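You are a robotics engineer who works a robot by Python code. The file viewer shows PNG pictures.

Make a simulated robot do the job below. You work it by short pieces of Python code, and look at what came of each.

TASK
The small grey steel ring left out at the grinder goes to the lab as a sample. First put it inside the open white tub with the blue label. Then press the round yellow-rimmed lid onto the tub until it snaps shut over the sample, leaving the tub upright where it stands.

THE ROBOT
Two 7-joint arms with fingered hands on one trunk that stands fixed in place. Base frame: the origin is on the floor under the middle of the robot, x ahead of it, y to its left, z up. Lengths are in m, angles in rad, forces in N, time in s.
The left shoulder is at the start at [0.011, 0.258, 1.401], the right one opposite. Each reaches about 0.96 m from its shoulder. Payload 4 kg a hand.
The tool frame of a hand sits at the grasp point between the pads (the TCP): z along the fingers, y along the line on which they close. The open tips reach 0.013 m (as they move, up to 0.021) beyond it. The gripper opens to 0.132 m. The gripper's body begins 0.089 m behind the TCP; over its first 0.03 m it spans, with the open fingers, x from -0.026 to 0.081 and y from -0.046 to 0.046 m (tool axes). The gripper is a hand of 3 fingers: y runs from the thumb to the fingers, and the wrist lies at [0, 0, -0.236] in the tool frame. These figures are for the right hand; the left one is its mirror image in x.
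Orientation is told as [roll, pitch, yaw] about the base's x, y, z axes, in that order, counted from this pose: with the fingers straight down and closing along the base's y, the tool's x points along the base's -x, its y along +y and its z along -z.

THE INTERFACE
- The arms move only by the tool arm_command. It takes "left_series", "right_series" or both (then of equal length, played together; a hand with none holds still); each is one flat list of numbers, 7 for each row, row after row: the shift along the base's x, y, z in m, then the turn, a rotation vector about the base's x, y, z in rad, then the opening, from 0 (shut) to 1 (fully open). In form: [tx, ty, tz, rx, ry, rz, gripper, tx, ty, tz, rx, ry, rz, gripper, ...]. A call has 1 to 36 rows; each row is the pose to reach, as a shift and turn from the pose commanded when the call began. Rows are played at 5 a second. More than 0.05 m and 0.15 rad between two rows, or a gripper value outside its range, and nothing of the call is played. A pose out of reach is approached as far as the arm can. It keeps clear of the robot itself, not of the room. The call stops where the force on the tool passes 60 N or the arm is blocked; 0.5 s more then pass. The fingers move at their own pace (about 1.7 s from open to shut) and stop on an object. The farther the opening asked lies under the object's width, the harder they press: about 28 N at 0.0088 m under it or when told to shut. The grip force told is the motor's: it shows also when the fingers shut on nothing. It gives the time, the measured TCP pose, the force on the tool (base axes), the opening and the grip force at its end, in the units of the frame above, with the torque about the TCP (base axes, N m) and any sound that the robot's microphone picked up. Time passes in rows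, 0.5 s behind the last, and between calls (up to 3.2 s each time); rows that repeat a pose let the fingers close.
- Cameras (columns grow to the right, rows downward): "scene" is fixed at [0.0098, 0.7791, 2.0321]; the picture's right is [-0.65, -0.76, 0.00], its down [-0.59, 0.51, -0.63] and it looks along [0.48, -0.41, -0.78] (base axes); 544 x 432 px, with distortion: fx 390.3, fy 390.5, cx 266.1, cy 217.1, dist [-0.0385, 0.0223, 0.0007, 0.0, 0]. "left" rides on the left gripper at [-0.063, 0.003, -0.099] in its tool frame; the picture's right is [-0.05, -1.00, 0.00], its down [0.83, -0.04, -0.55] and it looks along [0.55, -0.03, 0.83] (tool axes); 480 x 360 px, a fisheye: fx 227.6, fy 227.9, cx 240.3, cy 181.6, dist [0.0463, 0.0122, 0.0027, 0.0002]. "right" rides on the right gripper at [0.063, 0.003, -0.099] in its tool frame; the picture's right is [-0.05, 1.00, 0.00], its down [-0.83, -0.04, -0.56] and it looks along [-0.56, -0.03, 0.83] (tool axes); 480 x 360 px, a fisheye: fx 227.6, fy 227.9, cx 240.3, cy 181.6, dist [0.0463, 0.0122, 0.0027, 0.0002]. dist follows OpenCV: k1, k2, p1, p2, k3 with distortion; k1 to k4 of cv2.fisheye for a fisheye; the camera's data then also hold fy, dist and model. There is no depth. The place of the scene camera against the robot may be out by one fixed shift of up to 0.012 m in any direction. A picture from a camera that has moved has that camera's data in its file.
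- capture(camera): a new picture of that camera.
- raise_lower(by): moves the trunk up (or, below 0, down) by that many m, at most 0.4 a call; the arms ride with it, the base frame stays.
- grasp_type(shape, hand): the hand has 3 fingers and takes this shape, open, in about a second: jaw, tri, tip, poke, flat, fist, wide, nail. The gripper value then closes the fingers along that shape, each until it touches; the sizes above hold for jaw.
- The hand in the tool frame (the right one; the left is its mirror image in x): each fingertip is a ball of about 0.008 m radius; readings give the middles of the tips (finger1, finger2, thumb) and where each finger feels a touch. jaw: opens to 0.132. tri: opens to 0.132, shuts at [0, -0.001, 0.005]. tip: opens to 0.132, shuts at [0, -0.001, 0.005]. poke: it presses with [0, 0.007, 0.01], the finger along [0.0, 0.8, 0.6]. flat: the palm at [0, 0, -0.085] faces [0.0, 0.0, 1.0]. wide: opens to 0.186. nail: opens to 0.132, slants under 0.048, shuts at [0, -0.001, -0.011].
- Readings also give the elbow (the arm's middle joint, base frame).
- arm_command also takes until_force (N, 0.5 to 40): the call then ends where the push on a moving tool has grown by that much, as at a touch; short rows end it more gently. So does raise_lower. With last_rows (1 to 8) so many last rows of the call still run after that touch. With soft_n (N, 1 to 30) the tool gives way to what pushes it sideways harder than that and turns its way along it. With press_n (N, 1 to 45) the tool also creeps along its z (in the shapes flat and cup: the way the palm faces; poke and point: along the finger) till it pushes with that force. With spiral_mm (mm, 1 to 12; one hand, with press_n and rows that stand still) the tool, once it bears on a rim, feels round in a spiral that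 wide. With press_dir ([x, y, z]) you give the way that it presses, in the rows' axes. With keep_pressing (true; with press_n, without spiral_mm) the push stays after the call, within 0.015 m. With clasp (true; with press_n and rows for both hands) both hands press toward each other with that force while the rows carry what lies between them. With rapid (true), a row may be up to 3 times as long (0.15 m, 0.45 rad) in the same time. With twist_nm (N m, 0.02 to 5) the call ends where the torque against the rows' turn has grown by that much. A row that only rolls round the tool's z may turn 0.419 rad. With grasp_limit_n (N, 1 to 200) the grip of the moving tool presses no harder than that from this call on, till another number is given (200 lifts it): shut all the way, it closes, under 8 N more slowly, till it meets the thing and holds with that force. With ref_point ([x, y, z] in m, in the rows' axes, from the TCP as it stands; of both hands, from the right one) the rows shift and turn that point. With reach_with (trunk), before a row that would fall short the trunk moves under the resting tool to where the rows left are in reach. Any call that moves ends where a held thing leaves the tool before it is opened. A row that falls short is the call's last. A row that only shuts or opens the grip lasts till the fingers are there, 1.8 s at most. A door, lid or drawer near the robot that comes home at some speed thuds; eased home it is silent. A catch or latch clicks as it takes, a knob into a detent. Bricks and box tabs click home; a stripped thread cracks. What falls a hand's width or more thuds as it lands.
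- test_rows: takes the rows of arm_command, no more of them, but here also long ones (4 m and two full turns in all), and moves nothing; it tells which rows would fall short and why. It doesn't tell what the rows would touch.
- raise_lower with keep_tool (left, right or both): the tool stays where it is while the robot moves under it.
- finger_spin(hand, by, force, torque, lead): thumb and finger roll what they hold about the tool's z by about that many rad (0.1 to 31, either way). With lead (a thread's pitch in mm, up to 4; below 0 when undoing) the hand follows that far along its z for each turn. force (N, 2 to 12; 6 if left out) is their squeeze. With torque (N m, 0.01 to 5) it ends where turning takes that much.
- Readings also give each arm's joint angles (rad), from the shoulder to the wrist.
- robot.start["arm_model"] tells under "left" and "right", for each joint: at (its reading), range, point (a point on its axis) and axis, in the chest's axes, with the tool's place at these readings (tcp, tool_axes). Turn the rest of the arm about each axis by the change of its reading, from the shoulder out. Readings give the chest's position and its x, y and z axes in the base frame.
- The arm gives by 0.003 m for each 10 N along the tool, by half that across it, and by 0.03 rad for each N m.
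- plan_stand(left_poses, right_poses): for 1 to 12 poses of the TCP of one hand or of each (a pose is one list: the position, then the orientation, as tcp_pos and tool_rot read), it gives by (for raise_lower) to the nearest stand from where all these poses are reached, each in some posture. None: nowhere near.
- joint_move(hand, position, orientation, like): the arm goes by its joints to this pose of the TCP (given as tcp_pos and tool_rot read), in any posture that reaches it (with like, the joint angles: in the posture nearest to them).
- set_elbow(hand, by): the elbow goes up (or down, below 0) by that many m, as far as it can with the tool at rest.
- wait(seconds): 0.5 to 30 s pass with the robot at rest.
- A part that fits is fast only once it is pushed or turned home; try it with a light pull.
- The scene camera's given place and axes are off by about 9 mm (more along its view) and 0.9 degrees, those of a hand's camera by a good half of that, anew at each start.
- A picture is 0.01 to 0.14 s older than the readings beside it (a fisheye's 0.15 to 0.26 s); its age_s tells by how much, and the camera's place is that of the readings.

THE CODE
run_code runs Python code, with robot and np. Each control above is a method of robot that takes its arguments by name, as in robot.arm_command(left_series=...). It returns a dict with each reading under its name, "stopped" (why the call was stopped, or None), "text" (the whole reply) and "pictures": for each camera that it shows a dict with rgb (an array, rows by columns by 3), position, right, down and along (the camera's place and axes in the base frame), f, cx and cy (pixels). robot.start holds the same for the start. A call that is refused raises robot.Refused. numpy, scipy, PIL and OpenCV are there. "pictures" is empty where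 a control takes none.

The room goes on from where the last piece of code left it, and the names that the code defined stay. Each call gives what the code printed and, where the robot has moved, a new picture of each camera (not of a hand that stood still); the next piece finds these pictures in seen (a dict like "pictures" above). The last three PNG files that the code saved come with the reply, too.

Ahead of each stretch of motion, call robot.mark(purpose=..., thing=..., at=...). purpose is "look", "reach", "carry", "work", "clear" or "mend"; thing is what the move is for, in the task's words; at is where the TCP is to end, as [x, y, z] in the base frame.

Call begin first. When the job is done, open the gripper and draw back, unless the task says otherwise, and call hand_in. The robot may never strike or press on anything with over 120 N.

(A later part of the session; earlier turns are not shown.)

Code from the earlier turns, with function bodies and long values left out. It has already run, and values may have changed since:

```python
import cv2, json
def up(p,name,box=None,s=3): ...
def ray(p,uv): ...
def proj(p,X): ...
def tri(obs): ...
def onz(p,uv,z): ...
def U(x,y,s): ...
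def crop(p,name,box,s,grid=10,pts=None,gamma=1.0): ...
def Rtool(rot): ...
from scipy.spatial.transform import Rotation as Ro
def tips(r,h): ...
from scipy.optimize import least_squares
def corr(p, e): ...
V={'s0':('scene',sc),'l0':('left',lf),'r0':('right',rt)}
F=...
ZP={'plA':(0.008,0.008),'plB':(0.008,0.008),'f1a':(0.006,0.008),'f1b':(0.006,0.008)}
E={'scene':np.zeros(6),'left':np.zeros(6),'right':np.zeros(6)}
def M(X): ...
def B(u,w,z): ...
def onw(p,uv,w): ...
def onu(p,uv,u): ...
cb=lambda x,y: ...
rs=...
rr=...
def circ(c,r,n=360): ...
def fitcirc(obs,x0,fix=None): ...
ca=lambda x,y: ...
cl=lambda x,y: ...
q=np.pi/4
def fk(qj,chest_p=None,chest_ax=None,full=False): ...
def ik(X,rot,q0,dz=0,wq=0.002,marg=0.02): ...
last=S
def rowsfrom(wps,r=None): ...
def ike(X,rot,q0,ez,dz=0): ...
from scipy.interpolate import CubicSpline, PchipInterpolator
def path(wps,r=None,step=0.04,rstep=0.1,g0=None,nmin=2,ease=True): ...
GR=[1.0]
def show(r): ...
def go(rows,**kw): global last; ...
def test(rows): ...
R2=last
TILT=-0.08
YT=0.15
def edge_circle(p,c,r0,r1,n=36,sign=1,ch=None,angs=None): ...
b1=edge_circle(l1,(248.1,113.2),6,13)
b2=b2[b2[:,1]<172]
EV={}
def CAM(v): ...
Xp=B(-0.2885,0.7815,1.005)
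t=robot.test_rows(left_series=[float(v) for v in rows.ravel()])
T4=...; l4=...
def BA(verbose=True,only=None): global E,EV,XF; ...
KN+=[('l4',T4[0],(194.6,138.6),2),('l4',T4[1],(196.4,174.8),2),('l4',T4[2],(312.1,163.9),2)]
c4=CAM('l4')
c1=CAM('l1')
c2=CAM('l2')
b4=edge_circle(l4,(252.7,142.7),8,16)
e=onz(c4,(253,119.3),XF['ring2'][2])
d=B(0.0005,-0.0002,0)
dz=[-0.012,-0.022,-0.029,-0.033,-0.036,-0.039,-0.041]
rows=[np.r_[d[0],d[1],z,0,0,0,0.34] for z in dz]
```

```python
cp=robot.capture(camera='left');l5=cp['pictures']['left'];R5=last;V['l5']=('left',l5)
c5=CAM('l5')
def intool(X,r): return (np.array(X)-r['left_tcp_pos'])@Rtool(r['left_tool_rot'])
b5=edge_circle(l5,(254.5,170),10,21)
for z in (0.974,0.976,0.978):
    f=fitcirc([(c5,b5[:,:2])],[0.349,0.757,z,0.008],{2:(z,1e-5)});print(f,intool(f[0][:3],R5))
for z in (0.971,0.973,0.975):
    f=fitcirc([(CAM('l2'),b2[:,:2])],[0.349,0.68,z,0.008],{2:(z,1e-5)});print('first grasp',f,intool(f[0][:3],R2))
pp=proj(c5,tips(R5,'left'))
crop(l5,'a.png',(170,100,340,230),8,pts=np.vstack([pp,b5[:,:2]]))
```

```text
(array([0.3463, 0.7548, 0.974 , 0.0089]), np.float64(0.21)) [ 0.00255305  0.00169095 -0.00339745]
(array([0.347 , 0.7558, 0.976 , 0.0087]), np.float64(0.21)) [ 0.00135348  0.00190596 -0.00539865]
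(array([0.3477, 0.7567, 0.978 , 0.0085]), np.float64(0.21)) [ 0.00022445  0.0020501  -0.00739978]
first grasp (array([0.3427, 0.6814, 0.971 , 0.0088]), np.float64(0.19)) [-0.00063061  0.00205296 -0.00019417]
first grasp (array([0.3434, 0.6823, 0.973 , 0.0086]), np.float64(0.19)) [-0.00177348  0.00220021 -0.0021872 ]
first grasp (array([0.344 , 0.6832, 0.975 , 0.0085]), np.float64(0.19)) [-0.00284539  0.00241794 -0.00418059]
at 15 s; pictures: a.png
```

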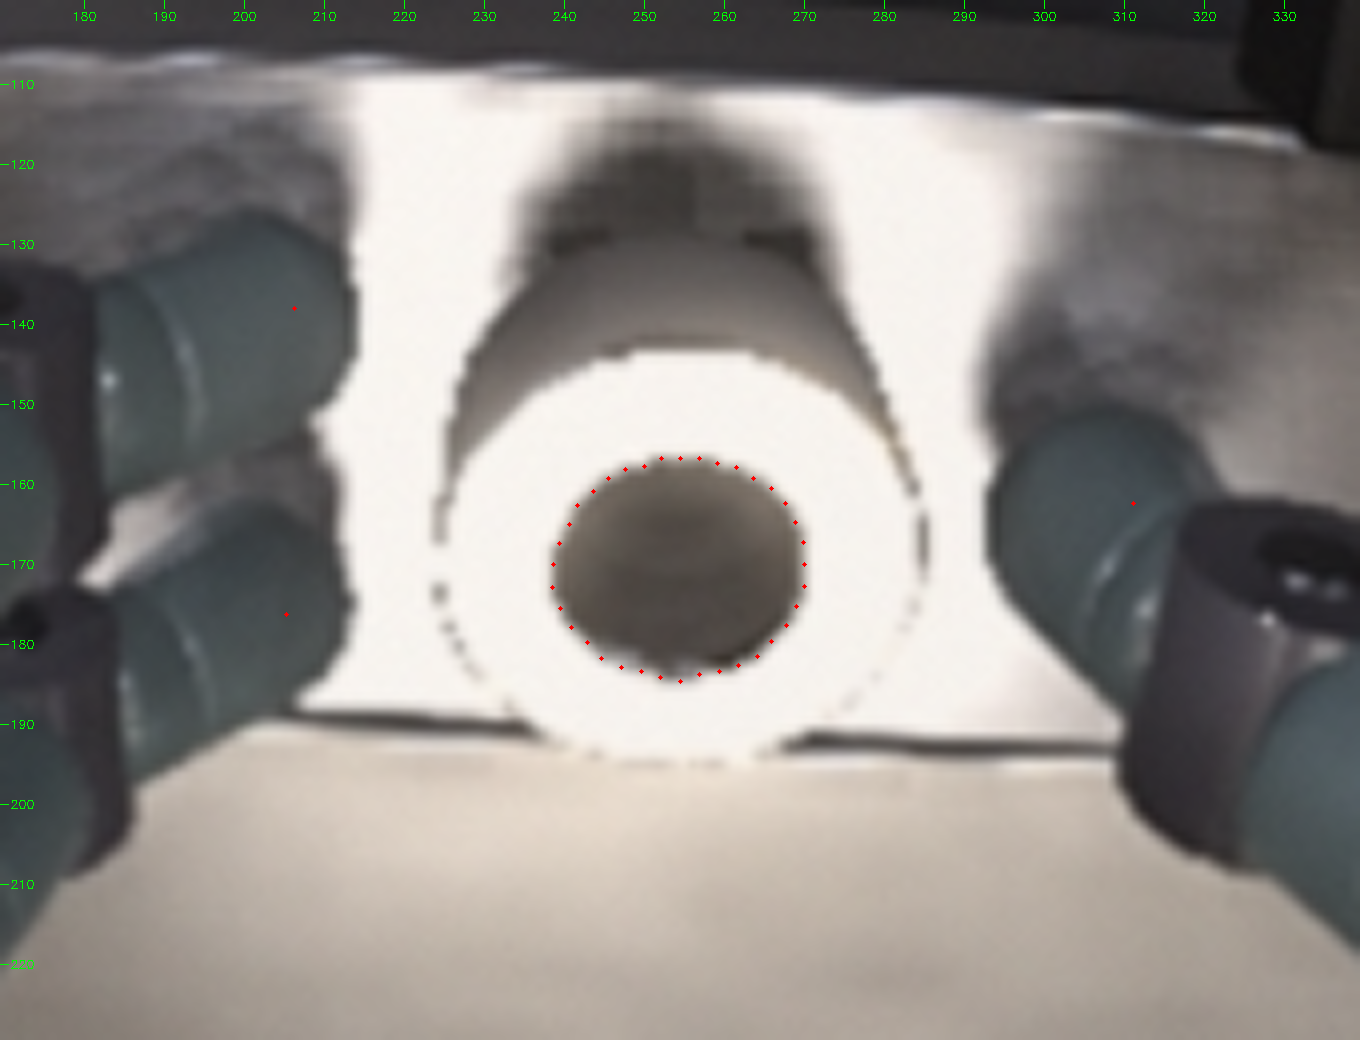

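```python
g=0.025/0.132
robot.mark(purpose='mend',thing='small grey steel ring',at=[0.3493,0.7554,0.9706])
r=go([np.r_[0,0,0,0,0,0,g]]*3,grasp_limit_n=200)
l6=robot.capture(camera='left')['pictures']['left']
crop(l6,'a.png',(170,100,340,230),8)
```

```text
stopped: None
  t 16.6
  left_tcp_pos [0.3491, 0.7552, 0.9703]
  left_tool_rot [0.0, 0.001, 0.783]
  left_force [-1.0, 0.3, -0.1]
  left_wrist_torque [0.02, -0.01, 0.03]
  left_gripper_width 0.0281
  left_grip_force 11.5
  left_fingertips [[-0.0124, 0.0219, 0.0052], [0.0119, 0.0227, 0.0049], [0.0003, -0.0213, 0.0034]]
  left_joint angles [0.253, 1.51, -0.742, 1.014, -1.349, 1.122, -1.365]
  left_elbow [0.0435, 0.5969, 1.367]
  chest position [-0.025, 0.0039, 1.4002]
  right_tcp_pos [0.4151, 0.0275, 1.5591]
  machine frame [-0.2872  0.7809  0.9703]
  + left_mean force [0.02, 0.0, 0.12]
  + left_touch [[-0.0074, 0.0175, 0.0053], [0.0092, 0.0164, 0.0049], [-0.0002, -0.0148, 0.0047]]
  + right_mean force [-0.13, 0.17, -0.02]
  + left joints allow a turn about the tool's z of [1.571, -4.363]
at 17 s; pictures: scene, left, a.png
```

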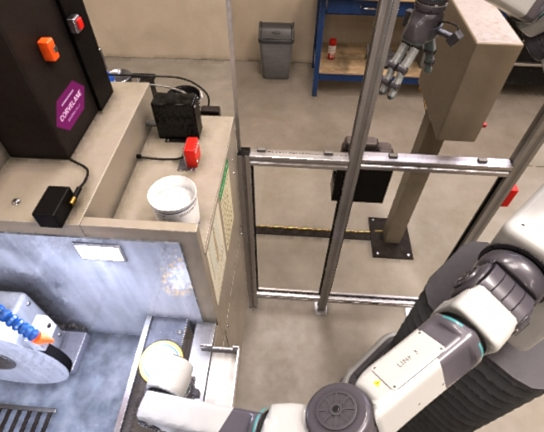

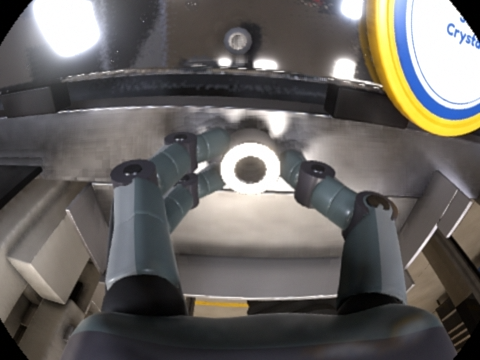

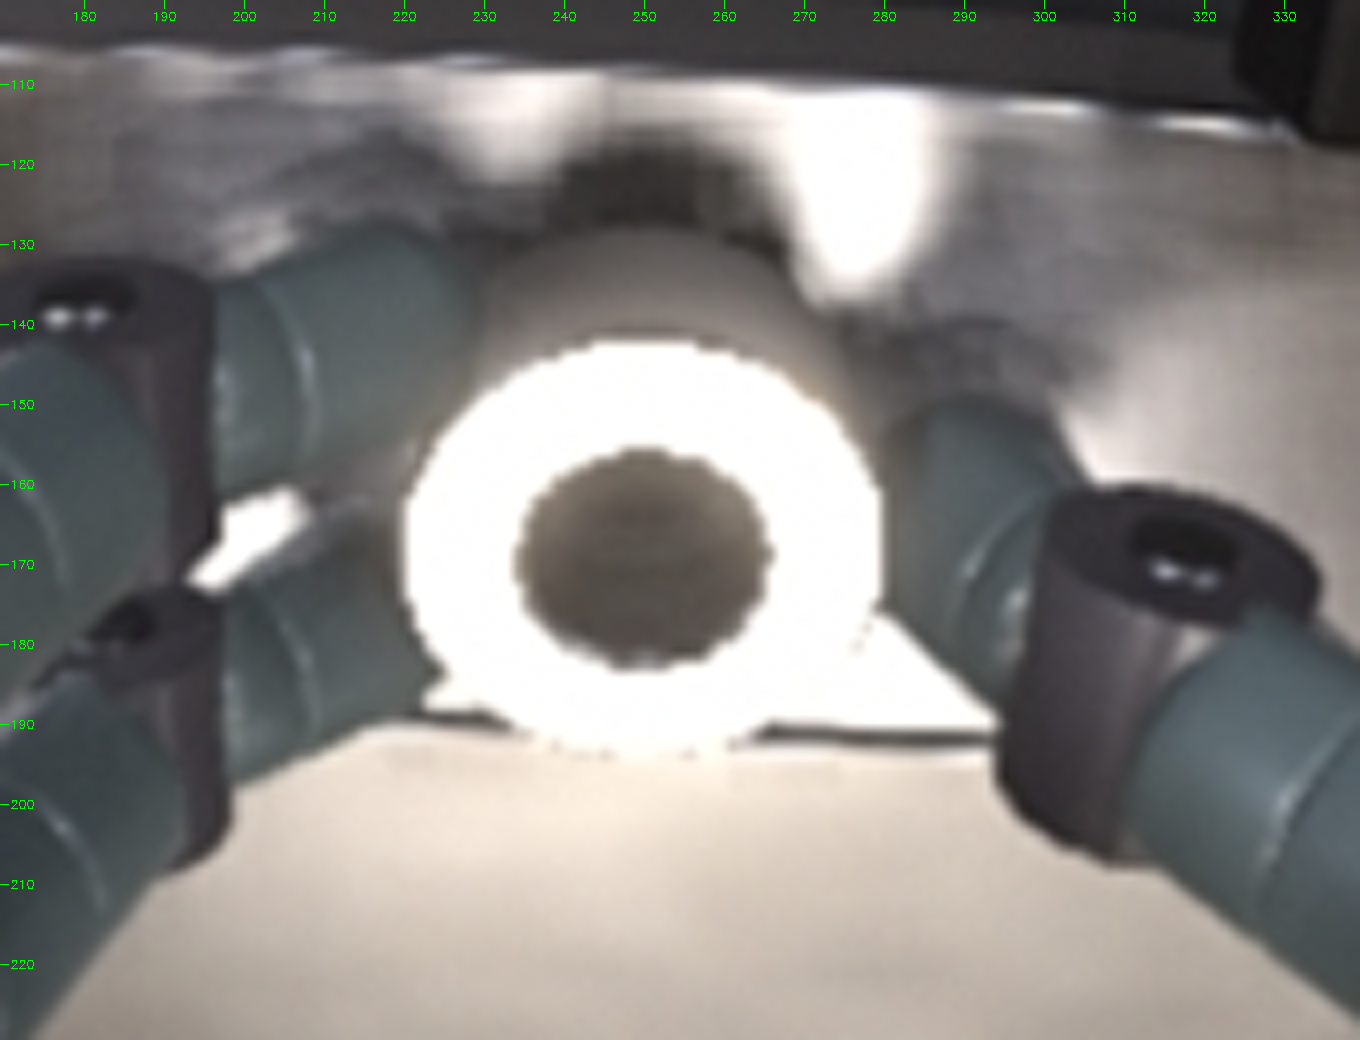

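```python
def bore(p,c=(250,168)):
    b=edge_circle(p,c,9,22);b=b[b[:,2]>0.4*np.median(b[:,2])]
    e=cv2.fitEllipse(b[:,:2].astype(np.float32));return np.round(e[0],2),np.round(e[1],2)
print('before',bore(l6))
robot.mark(purpose='carry',thing='small grey steel ring',at=[0.3493,0.7554,0.983])
r=go([np.r_[0,0,z,0,0,0,g] for z in (0.002,0.005,0.009,0.012,0.012,0.012,0.012)])
l7=robot.capture(camera='left')['pictures']['left']
print('after',bore(l7))
crop(l7,'a.png',(170,100,340,230),8)
```

```text
before (array([249.93, 169.51]), array([27.41, 31.78]))
stopped: None
  t 18.1
  left_tcp_pos [0.3507, 0.7548, 0.9826]
  left_tool_rot [0.0, 0.001, 0.783]
  left_force [0.4, 0.2, -0.9]
  left_wrist_torque [-0.01, 0.01, 0.0]
  left_gripper_width 0.0276
  left_grip_force 8.2
  left_fingertips [[-0.0124, 0.0213, 0.0055], [0.0119, 0.0227, 0.0049], [0.0003, -0.0213, 0.0034]]
  left_joint angles [0.251, 1.536, -0.74, 1.035, -1.335, 1.131, -1.358]
  left_elbow [0.0421, 0.5959, 1.3745]
  chest position [-0.0249, 0.004, 1.4002]
  right_tcp_pos [0.4152, 0.0275, 1.5591]
  machine frame [-0.2857  0.7817  0.9826]
  + left_mean force [-0.16, 0.2, -1.26]
  + left_touch [[-0.0079, 0.0176, 0.0061], [0.0083, 0.0172, 0.0044], [0.0001, -0.0152, 0.0031]]
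  + right_mean force [-0.01, 0.11, -0.19]
  + left joints allow a turn about the tool's z of [1.571, -4.363]
after (array([249.8 , 168.68]), array([27.9 , 32.06]))
at 18 s; pictures: scene, left, a.png
```

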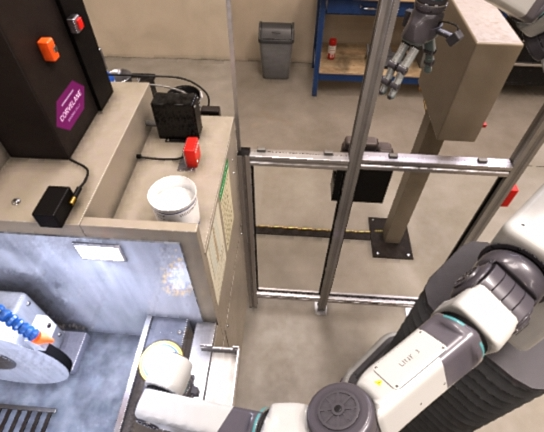

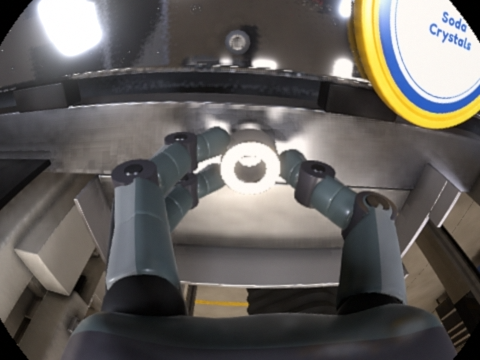

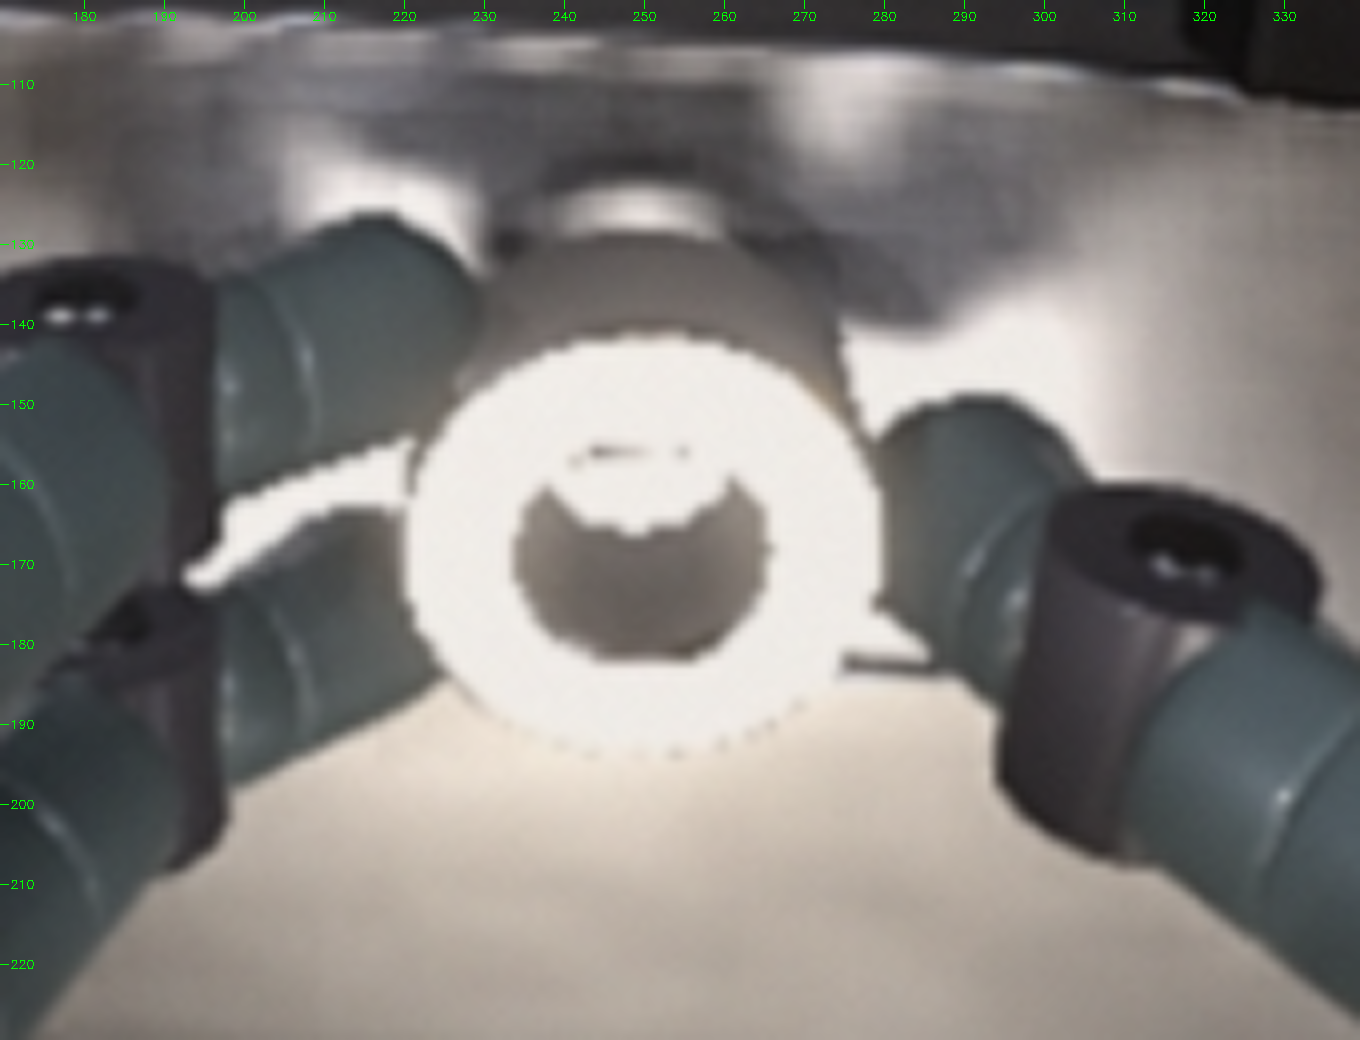

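```python
r=robot.wait(seconds=1.5);last=r;show(r)
l8=robot.capture(camera='left')['pictures']['left']
print('after',bore(l8))
d=np.abs(l8['rgb'].astype(int)-l7['rgb'].astype(int)).mean(2)
crop(l8,'a.png',(170,100,340,230),8)
```

```text
stopped: None
  t 19.6
  left_tcp_pos [0.3506, 0.7547, 0.9825]
  left_tool_rot [0.0, 0.001, 0.783]
  left_force [0.5, -0.2, -0.8]
  left_wrist_torque [0.0, 0.02, -0.02]
  left_gripper_width 0.0276
  left_grip_force 9.1
  left_fingertips [[-0.0124, 0.0213, 0.0055], [0.0119, 0.0227, 0.0049], [0.0003, -0.0213, 0.0034]]
  left_joint angles [0.251, 1.536, -0.74, 1.035, -1.335, 1.131, -1.358]
  left_elbow [0.0421, 0.5959, 1.3745]
  chest position [-0.025, 0.004, 1.4002]
  right_tcp_pos [0.4151, 0.0275, 1.5591]
  machine frame [-0.2857  0.7816  0.9825]
  + left_mean force [0.05, 0.09, -1.02]
  + left_touch [[-0.0088, 0.0168, 0.006], [0.0094, 0.0166, 0.0051], [0.0002, -0.0155, 0.0043]]
  + right_mean force [0.15, -0.06, 0.08]
after (array([249.81, 168.69]), array([27.89, 32.03]))
at 20 s; pictures: scene, a.png
```

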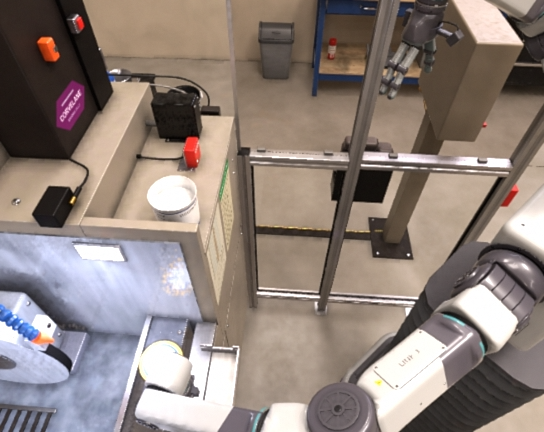

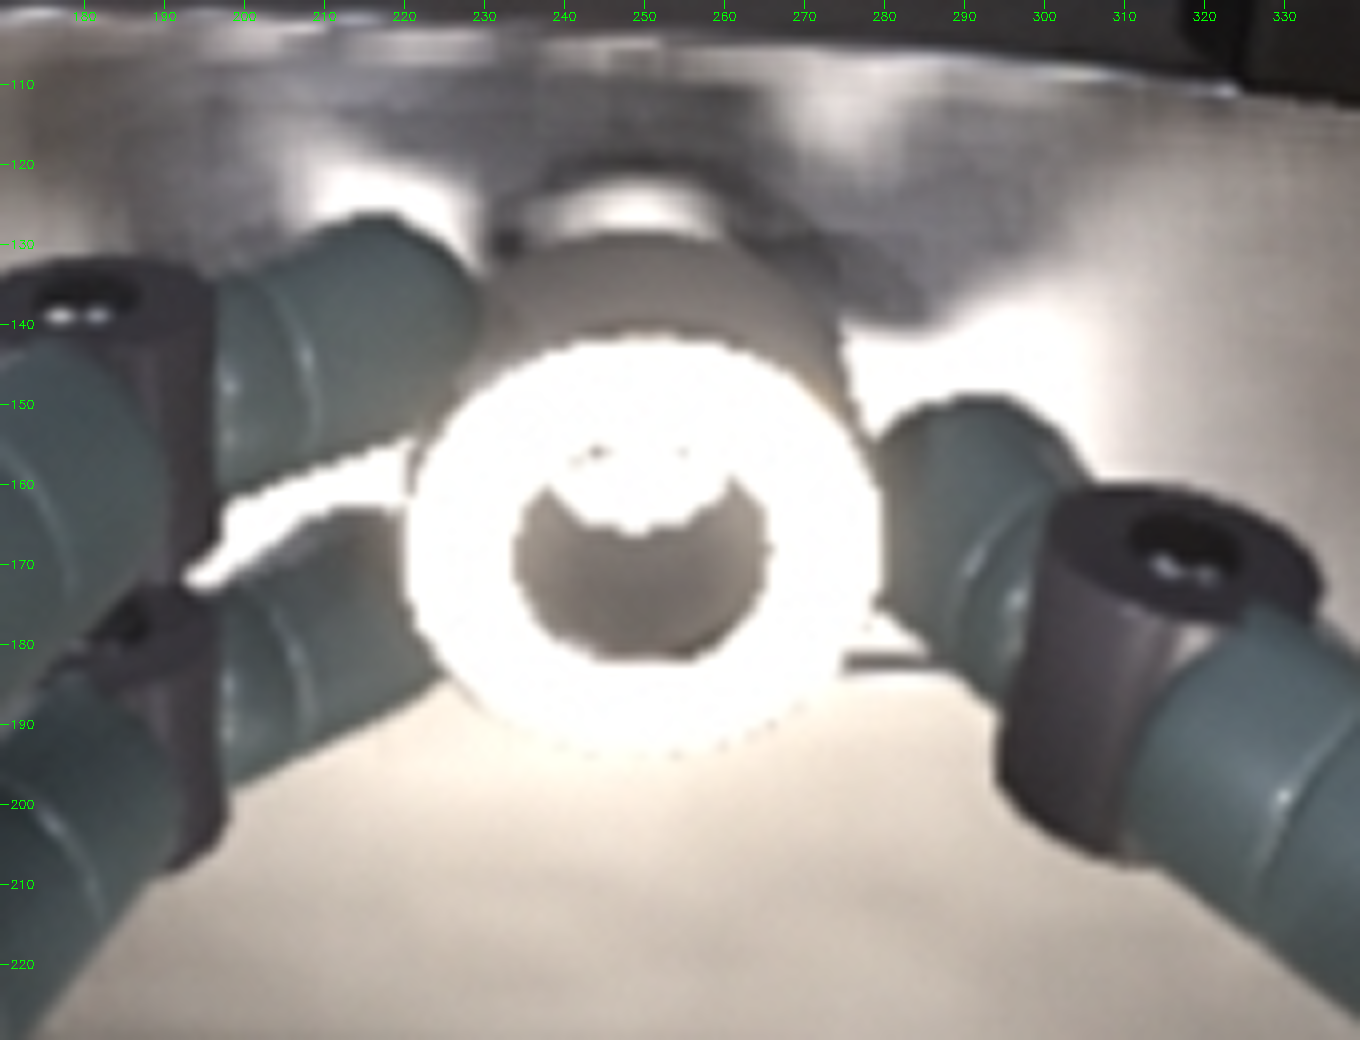

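```python
def path(wps,r=None,step=0.04,rstep=0.1,g0=None,nmin=2,ein=3,eout=3):
    r=r or last
    p0=np.array(r['left_tcp_pos']);R0=Rtool(r['left_tool_rot'])
    g0=GR[0] if g0 is None else g0
    K=[np.r_[0,0,0,0,0,0,g0]]
    for X,rot,g_ in wps:
        Rg=Rtool(rot) if np.ndim(rot)==1 else rot
        K.append(np.r_[np.array(X)-p0,Ro.from_matrix(Rg@R0.T).as_rotvec(),g_])
    K=np.array(K)
    d=np.maximum(np.maximum(np.linalg.norm(np.diff(K[:,:3],axis=0),axis=1)/step,np.linalg.norm(np.diff(K[:,3:6],axis=0),axis=1)/rstep),1e-3)
    s=np.r_[0,np.cumsum(d)]
    f=PchipInterpolator(s,K)
    n=max(nmin,int(np.ceil(s[-1])))
    while True:
        v=np.minimum(1,np.minimum(np.arange(1,n+1)/ein,np.arange(n,0,-1)/eout))
        t=np.cumsum(v)/v.sum()*s[-1]
        rows=f(t);D=np.diff(np.vstack([K[0],rows]),axis=0)
        if np.linalg.norm(D[:,:3],axis=1).max()<=min(0.049,step*1.12) and np.linalg.norm(D[:,3:6],axis=1).max()<=min(0.145,rstep*1.12):break
        n+=1
    rows[:,6]=np.clip(rows[:,6],0,1)
    return rows
s0,l0,r0=CAM('s0'),CAM('l0'),CAM('r0')
tb,_=fitcirc([(s0,rs),(r0,rr)],[0.6,0.55,1.38,0.055]);print(tb,M(tb[:3]))
Xt=np.array([tb[0],tb[1],1.425])
rows=path([(B(-0.283,0.780,1.04),[0,0,q],g),(B(-0.25,0.768,1.2),[0,-0.025,0.69],g),(B(-0.19,0.768,1.365),[0,-0.055,0.55],g),(B(-0.11,0.785,1.43),[0,-0.07,0.42],g),(B(-0.02,0.806,1.437),[0,TILT,0.27],g),(Xt,[0,TILT,YT],g)],step=0.024,ein=7,eout=4)
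rows[:,6]=g
t=robot.test_rows(left_series=[float(v) for v in rows.ravel()]);print(len(rows),t['text'])
print(M(rows[:,:3]+last['left_tcp_pos']))
if 'every row is in reach' in t['text']:
    robot.mark(purpose='carry',thing='small grey steel ring',at=[float(tb[0]),float(tb[1]),1.36])
    r=go(rows)
```

```text
[0.6255 0.5417 1.3817 0.0556] [0.0593 0.8253 1.3817]
32 every row is in reach
left fingertips at the last pose, as now bent (base frame): [[0.633, 0.566, 1.421], [0.609, 0.562, 1.42], [0.627, 0.522, 1.422]]
[[-2.8570e-01  7.8150e-01  9.8600e-01]
 [-2.8550e-01  7.8140e-01  9.9310e-01]
 [-2.8520e-01  7.8120e-01  1.0036e+00]
 [-2.8440e-01  7.8080e-01  1.0177e+00]
 [-2.8330e-01  7.8020e-01  1.0352e+00]
 [-2.8150e-01  7.7930e-01  1.0560e+00]
 [-2.7810e-01  7.7770e-01  1.0803e+00]
 [-2.7360e-01  7.7580e-01  1.1045e+00]
 [-2.6820e-01  7.7370e-01  1.1286e+00]
 [-2.6230e-01  7.7160e-01  1.1525e+00]
 [-2.5610e-01  7.6970e-01  1.1764e+00]
 [-2.5000e-01  7.6800e-01  1.2000e+00]
 [-2.4380e-01  7.6680e-01  1.2241e+00]
 [-2.3710e-01  7.6610e-01  1.2488e+00]
 [-2.2970e-01  7.6590e-01  1.2735e+00]
 [-2.2160e-01  7.6600e-01  1.2978e+00]
 [-2.1270e-01  7.6640e-01  1.3211e+00]
 [-2.0270e-01  7.6710e-01  1.3428e+00]
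 [-1.9160e-01  7.6790e-01  1.3625e+00]
 [-1.7780e-01  7.6970e-01  1.3815e+00]
 [-1.6000e-01  7.7330e-01  1.4007e+00]
 [-1.3960e-01  7.7810e-01  1.4173e+00]
 [-1.1810e-01  7.8320e-01  1.4281e+00]
 [-9.6400e-02  7.8810e-01  1.4319e+00]
 [-7.2700e-02  7.9350e-01  1.4345e+00]
 [-4.8000e-02  7.9930e-01  1.4362e+00]
 [-2.3500e-02  8.0520e-01  1.4370e+00]
 [ 2.0000e-04  8.1090e-01  1.4361e+00]
 [ 2.3900e-02  8.1660e-01  1.4329e+00]
 [ 4.1600e-02  8.2100e-01  1.4293e+00]
 [ 5.3400e-02  8.2390e-01  1.4265e+00]
 [ 5.9300e-02  8.2530e-01  1.4250e+00]]
stopped: None
  t 27.2
  left_tcp_pos [0.6229, 0.5426, 1.4257]
  left_tool_rot [-0.004, -0.079, 0.158]
  left_force [-0.1, 0.4, -1.6]
  left_wrist_torque [0.01, 0.0, -0.01]
  left_gripper_width 0.0272
  left_grip_force 7.1
  left_fingertips [[-0.0124, 0.0213, 0.0055], [0.0119, 0.0227, 0.0049], [0.0003, -0.0213, 0.0034]]
  left_joint angles [-0.873, 2.543, 0.354, 0.459, -0.644, 1.703, -1.806]
  left_elbow [0.2507, 0.4415, 1.5599]
  chest position [-0.0244, 0.0025, 1.3998]
  right_tcp_pos [0.4149, 0.0275, 1.5591]
  machine frame [0.0568 0.8241 1.4257]
  + left_touch [[-0.0074, 0.0174, 0.0046], [0.0092, 0.017, 0.0047], [-0.0006, -0.014, 0.0043]]
  + left joints allow a turn about the tool's z of [1.222, -4.712]
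at 27 s; pictures: scene, left
```

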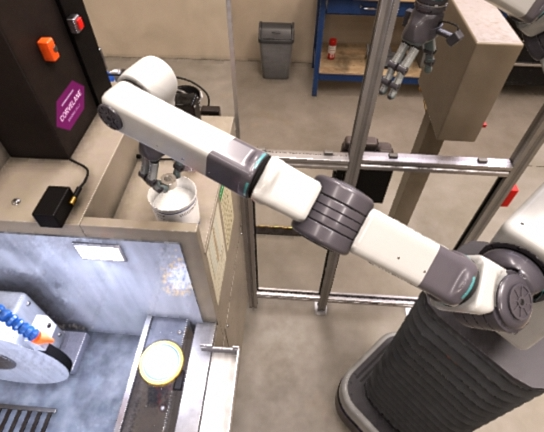

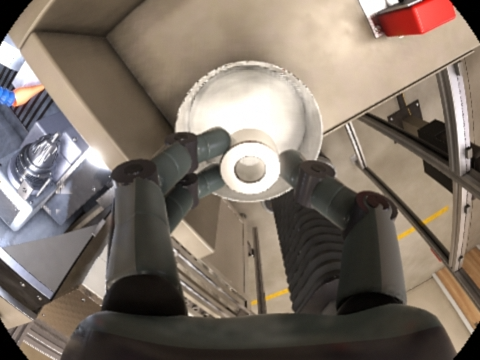

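```python
cp=robot.capture(camera='left');l9=cp['pictures']['left'];R9=last;V['l9']=('left',l9)
print({k:v for k,v in cp.items() if k.startswith('left_t') or k=='t'})
s9=robot.capture(camera='scene')['pictures']['scene'];V['s9']=('scene',s9)
c9=CAM('l9')
pp=proj(c9,circ(tb[:3],tb[3],48))
crop(l9,'a.png',(160,45,340,215),7,pts=pp,gamma=1.5)
crop(s9,'b.png',(120,130,230,240),10,pts=np.vstack([proj(CAM('s9'),circ(tb[:3],tb[3],48)),proj(CAM('s9'),tips(R9,'left'))]),gamma=1.5)
crop(l9,'c.png',(0,0,480,320),3,grid=20)
```

```text
{}
at 27 s; pictures: a.png, b.png, c.png
```

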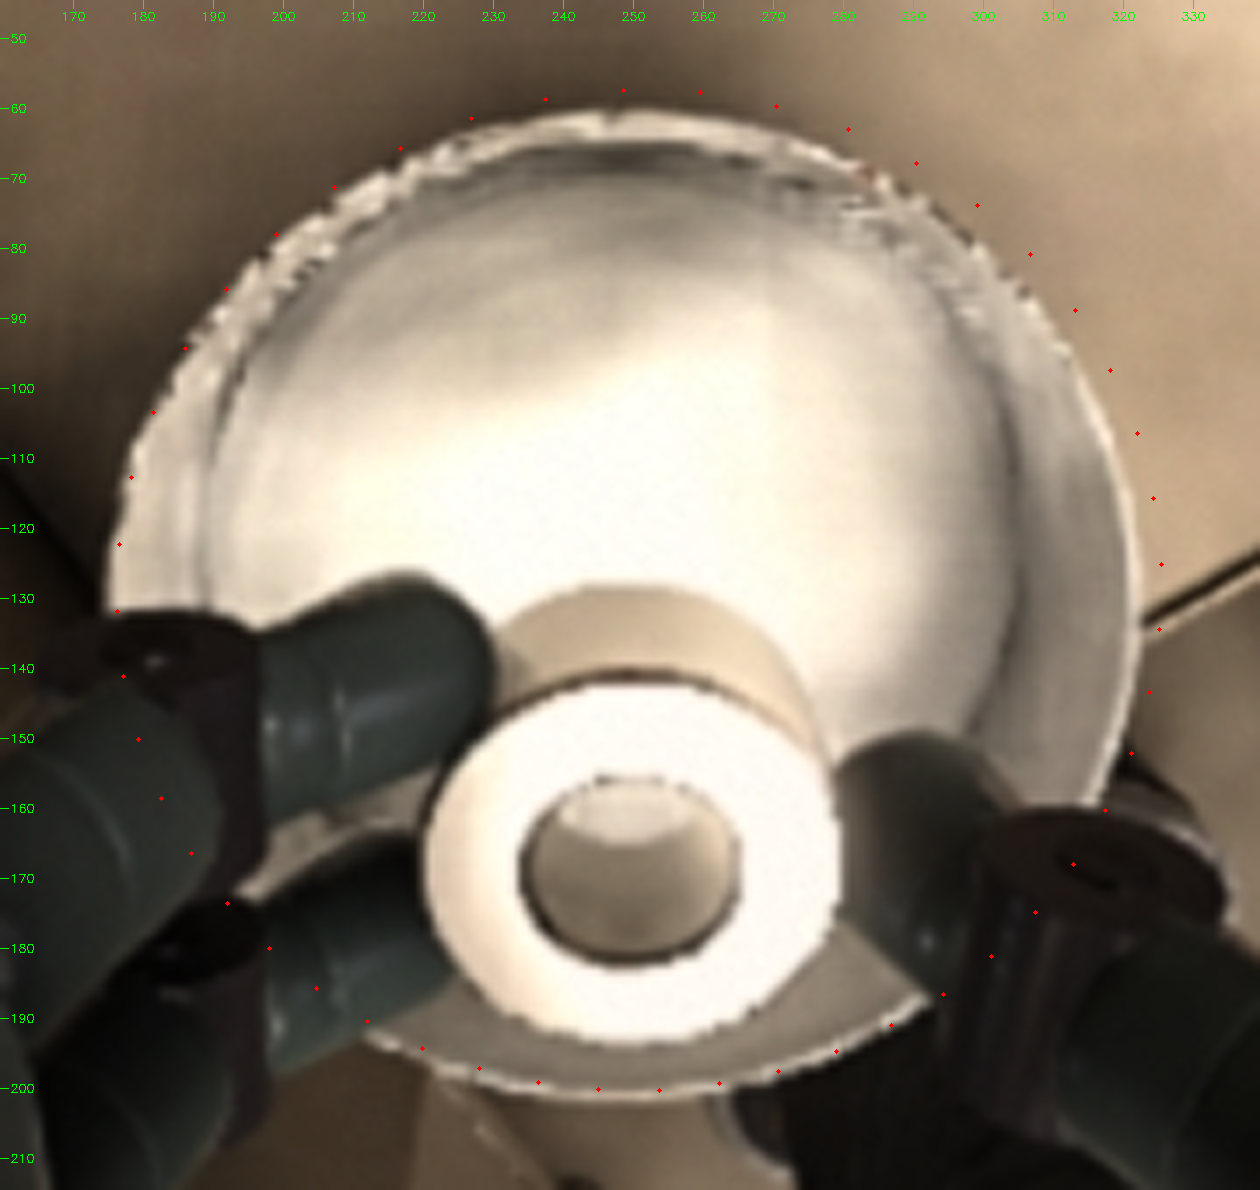

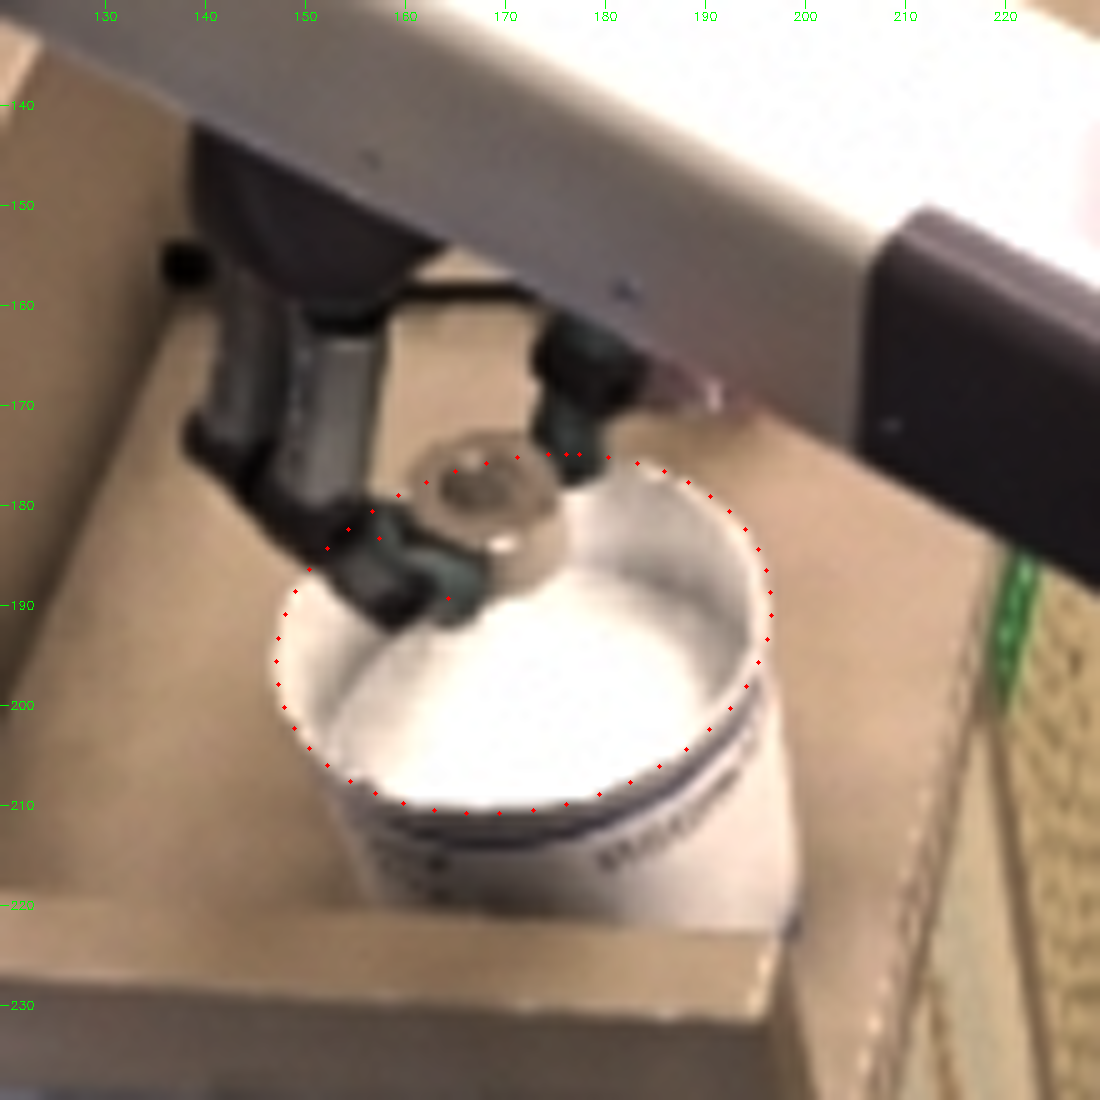

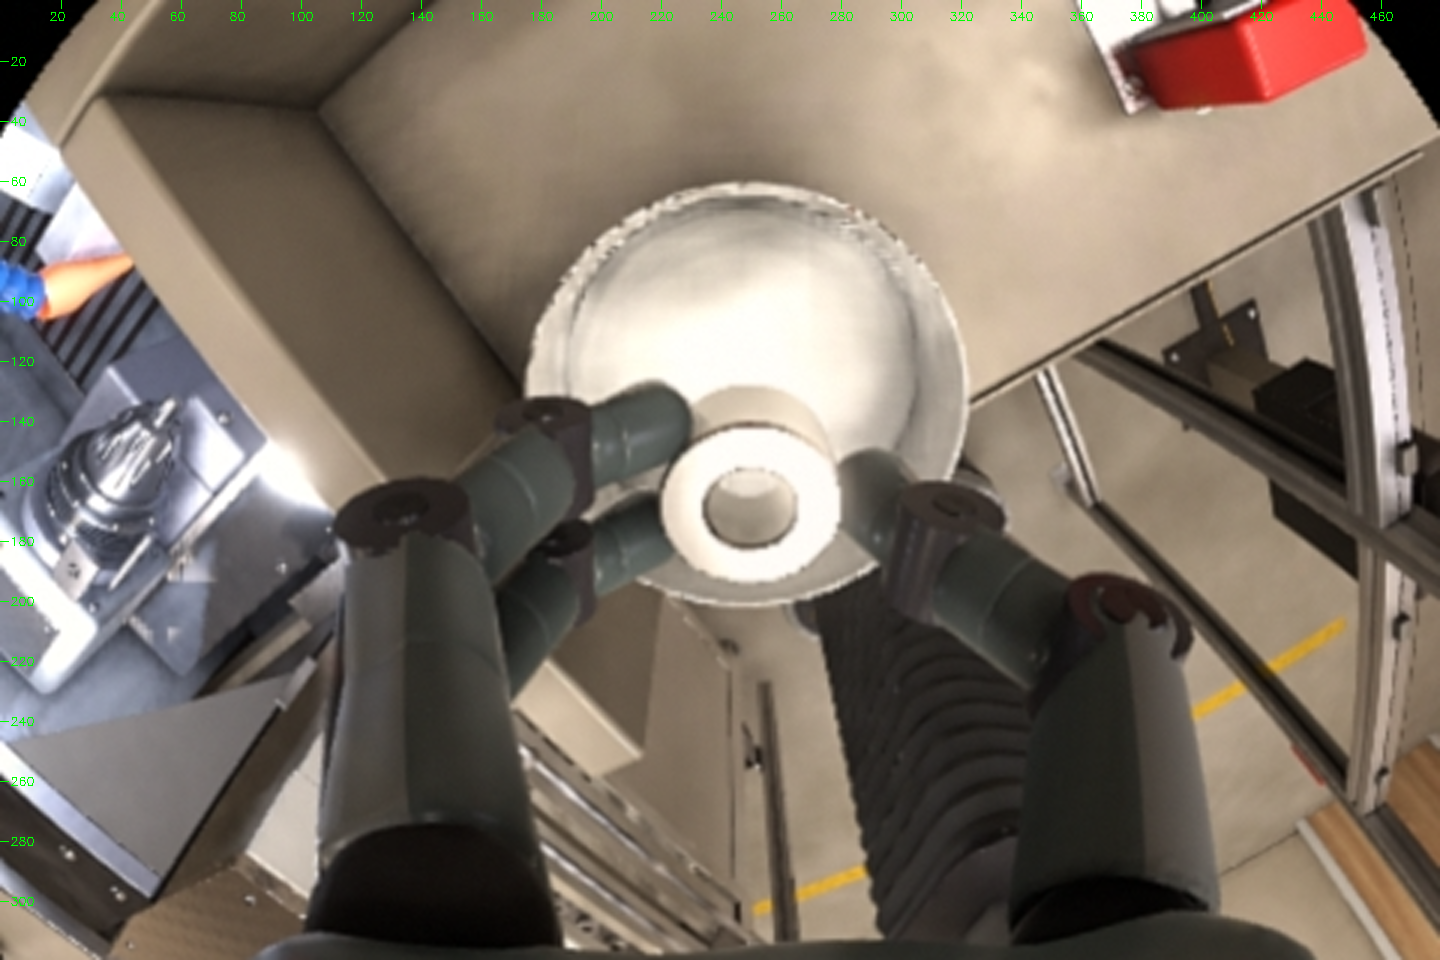

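```python
cc=lambda x,y:(160+(x+.5)/7-.5,45+(y+.5)/7-.5)
angs=np.radians(np.r_[np.arange(182,360,6),np.arange(0,22,6),np.arange(56,118,6)])
rim9=edge_circle(l9,(248.5,131),66,78,sign=-1,angs=angs)[:,:2]
fill9=[cc(*p_) for p_ in [(205,600),(207,500),(228,400),(290,290),(400,200),(620,160),(800,185),(930,280),(995,400),(1020,520),(1015,620),(985,710)]]
print('rim',fitcirc([(CAM('s0'),rs),(CAM('r0'),rr),(c9,rim9)],[0.625,0.542,1.38,0.055]))
for z in (1.376,1.379,1.382):print(fitcirc([(c9,rim9)],[0.625,0.542,z,0.055],{2:(z,1e-5)}))
for rad in (0.051,0.052,0.053):print('fill',fitcirc([(c9,fill9)],[0.625,0.542,1.35,rad],{3:(rad,1e-5)}))
fs=[cb(*p_) for p_ in [(385,590),(450,550),(540,533),(600,545),(640,600)]]
print('fill scene',fitcirc([(CAM('s0'),fs[:3]),(c9,fill9)],[0.625,0.542,1.35,0.052]))
def toolpt(v,r,uv,x):
    o,d=ray(corr(V[v][1],E['left']),uv);o=intool(o,r);d=d@Rtool(r['left_tool_rot']);return (o+d*(x-o[0])/d[0]).round(4)
for nm,uv,xs in [('f1 distal',(181.5,137.5),(-0.021,-0.023)),('f1 distal outer edge',(165,141),(-0.021,-0.023)),('f1 mid',(133,169),(-0.023,-0.025)),('f1 mid outer',(110.5,176),(-0.023,-0.025)),('th distal',(317,168),(-0.009,-0.011)),('th distal outer',(335,172),(-0.009,-0.011)),('th mid',(373,201),(-0.011,-0.013)),('th mid outer',(397,211),(-0.011,-0.013))]:
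    print(nm,[toolpt('l9',R9,uv,x) for x in xs])
crop(l9,'a.png',(160,45,340,215),7,pts=np.vstack([rim9,fill9]),gamma=1.5)
```

```text
rim (array([0.6235, 0.5429, 1.3826, 0.055 ]), np.float64(0.89))
(array([0.6213, 0.5422, 1.376 , 0.0573]), np.float64(0.89))
(array([0.6223, 0.5426, 1.379 , 0.0563]), np.float64(0.89))
(array([0.6232, 0.5429, 1.382 , 0.0552]), np.float64(0.89))
fill (array([0.6242, 0.5436, 1.3504, 0.051 ]), np.float64(0.69))
fill (array([0.6232, 0.5433, 1.3467, 0.052 ]), np.float64(0.69))
fill (array([0.6223, 0.5429, 1.3429, 0.053 ]), np.float64(0.69))
fill scene (array([0.6244, 0.5437, 1.351 , 0.0508]), np.float64(0.64))
f1 distal [array([-0.021 ,  0.0351, -0.0146]), array([-0.023 ,  0.0338, -0.0193])]
f1 distal outer edge [array([-0.021 ,  0.0417, -0.0189]), array([-0.023 ,  0.0402, -0.0234])]
f1 mid [array([-0.023 ,  0.0449, -0.0471]), array([-0.025 ,  0.0431, -0.0503])]
f1 mid outer [array([-0.023 ,  0.0513, -0.0521]), array([-0.025 ,  0.0492, -0.055 ])]
th distal [array([-0.009 , -0.0307, -0.0156]), array([-0.011 , -0.0292, -0.0192])]
th distal outer [array([-0.009 , -0.0396, -0.0185]), array([-0.011 , -0.0377, -0.022 ])]
th mid [array([-0.011 , -0.0478, -0.0438]), array([-0.013 , -0.0455, -0.0464])]
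th mid outer [array([-0.011 , -0.0568, -0.0502]), array([-0.013 , -0.0541, -0.0525])]
at 27 s; pictures: a.png
```

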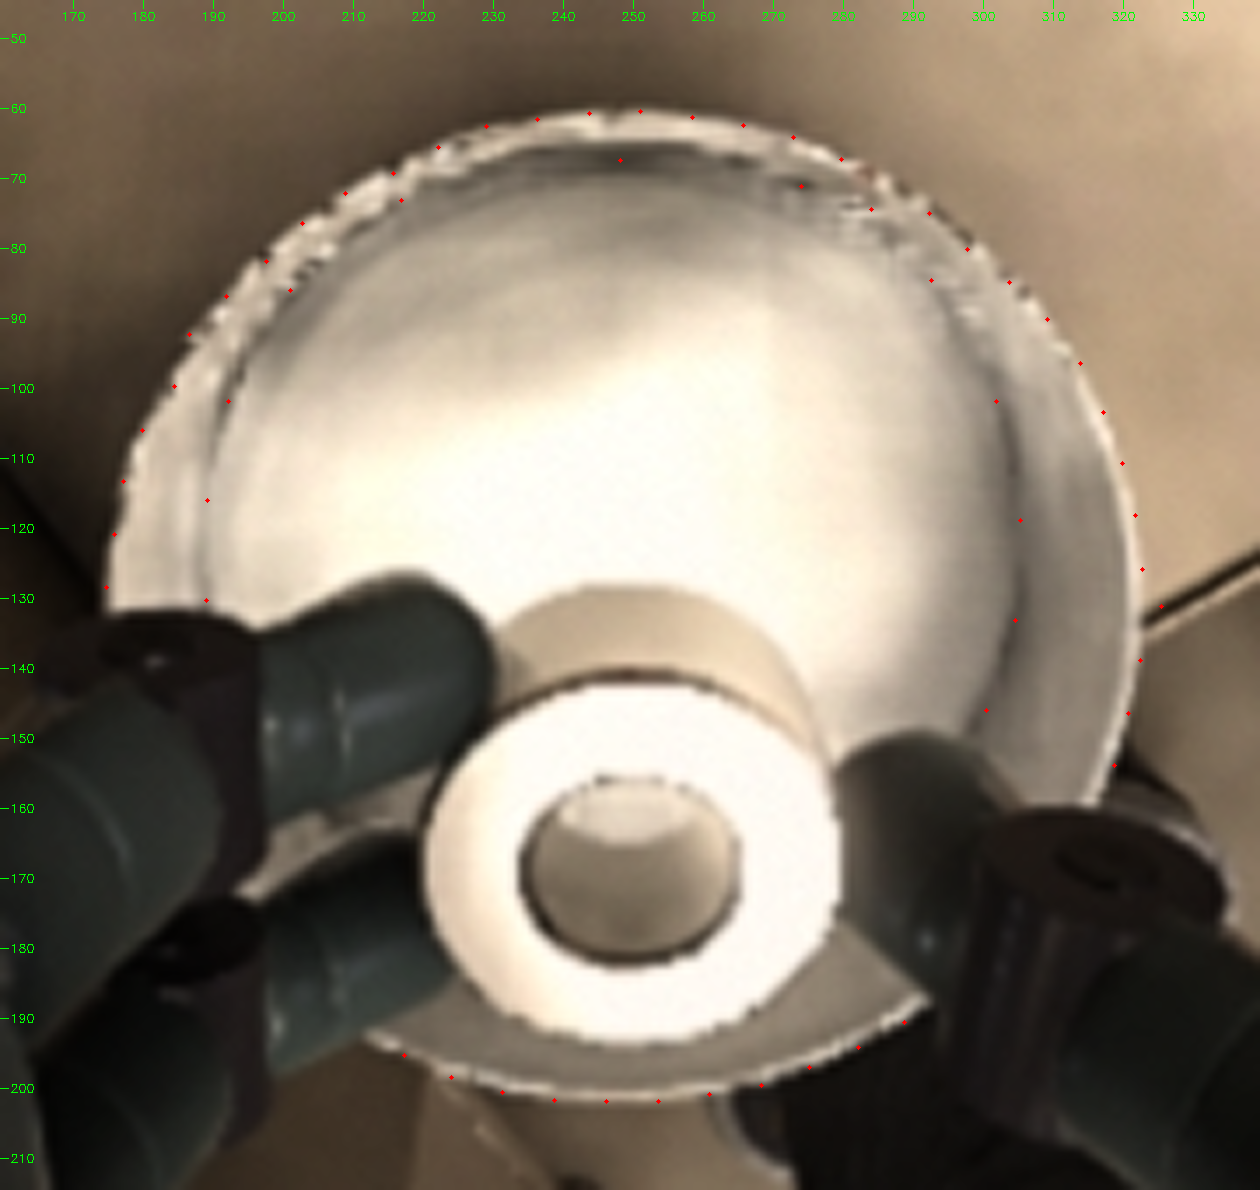

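```python
zs=[1.415,1.40,1.385,1.374,1.369,1.365,1.362,1.359]
rows=[np.r_[0.002*min(1,(i+1)/2),-0.0036*min(1,(i+1)/2),z-1.4257,0,0,0,g] for i,z in enumerate(zs)]
robot.mark(purpose='carry',thing='small grey steel ring',at=[0.625,0.539,1.364])
r=go(rows,until_force=2.5)
l10=robot.capture(camera='left')['pictures']['left'];R10=last;V['l10']=('left',l10)
crop(l10,'a.png',(110,40,390,280),5,gamma=1.5)
```

```text
stopped: None
  t 30.5
  left_tcp_pos [0.6254, 0.5387, 1.3592]
  left_tool_rot [-0.007, -0.081, 0.16]
  left_force [0.6, 0.8, 0.0]
  left_wrist_torque [-0.07, -0.02, 0.04]
  left_gripper_width 0.0267
  left_grip_force 5.7
  left_fingertips [[-0.0124, 0.0213, 0.0055], [0.0121, 0.0234, 0.006], [0.0003, -0.0213, 0.0034]]
  left_joint angles [-0.841, 2.466, 0.349, 0.693, -0.684, 1.529, -1.726]
  left_elbow [0.2358, 0.461, 1.5606]
  chest position [-0.0245, 0.0029, 1.3998]
  right_tcp_pos [0.4149, 0.0278, 1.5591]
  machine frame [0.0613 0.8231 1.3592]
  + left_touch [[-0.0082, 0.0164, 0.005], [0.0089, 0.0179, 0.0045], [0.0002, -0.014, 0.0037]]
  + left joints allow a turn about the tool's z of [1.222, -4.712]
at 30 s; pictures: scene, left, a.png
```

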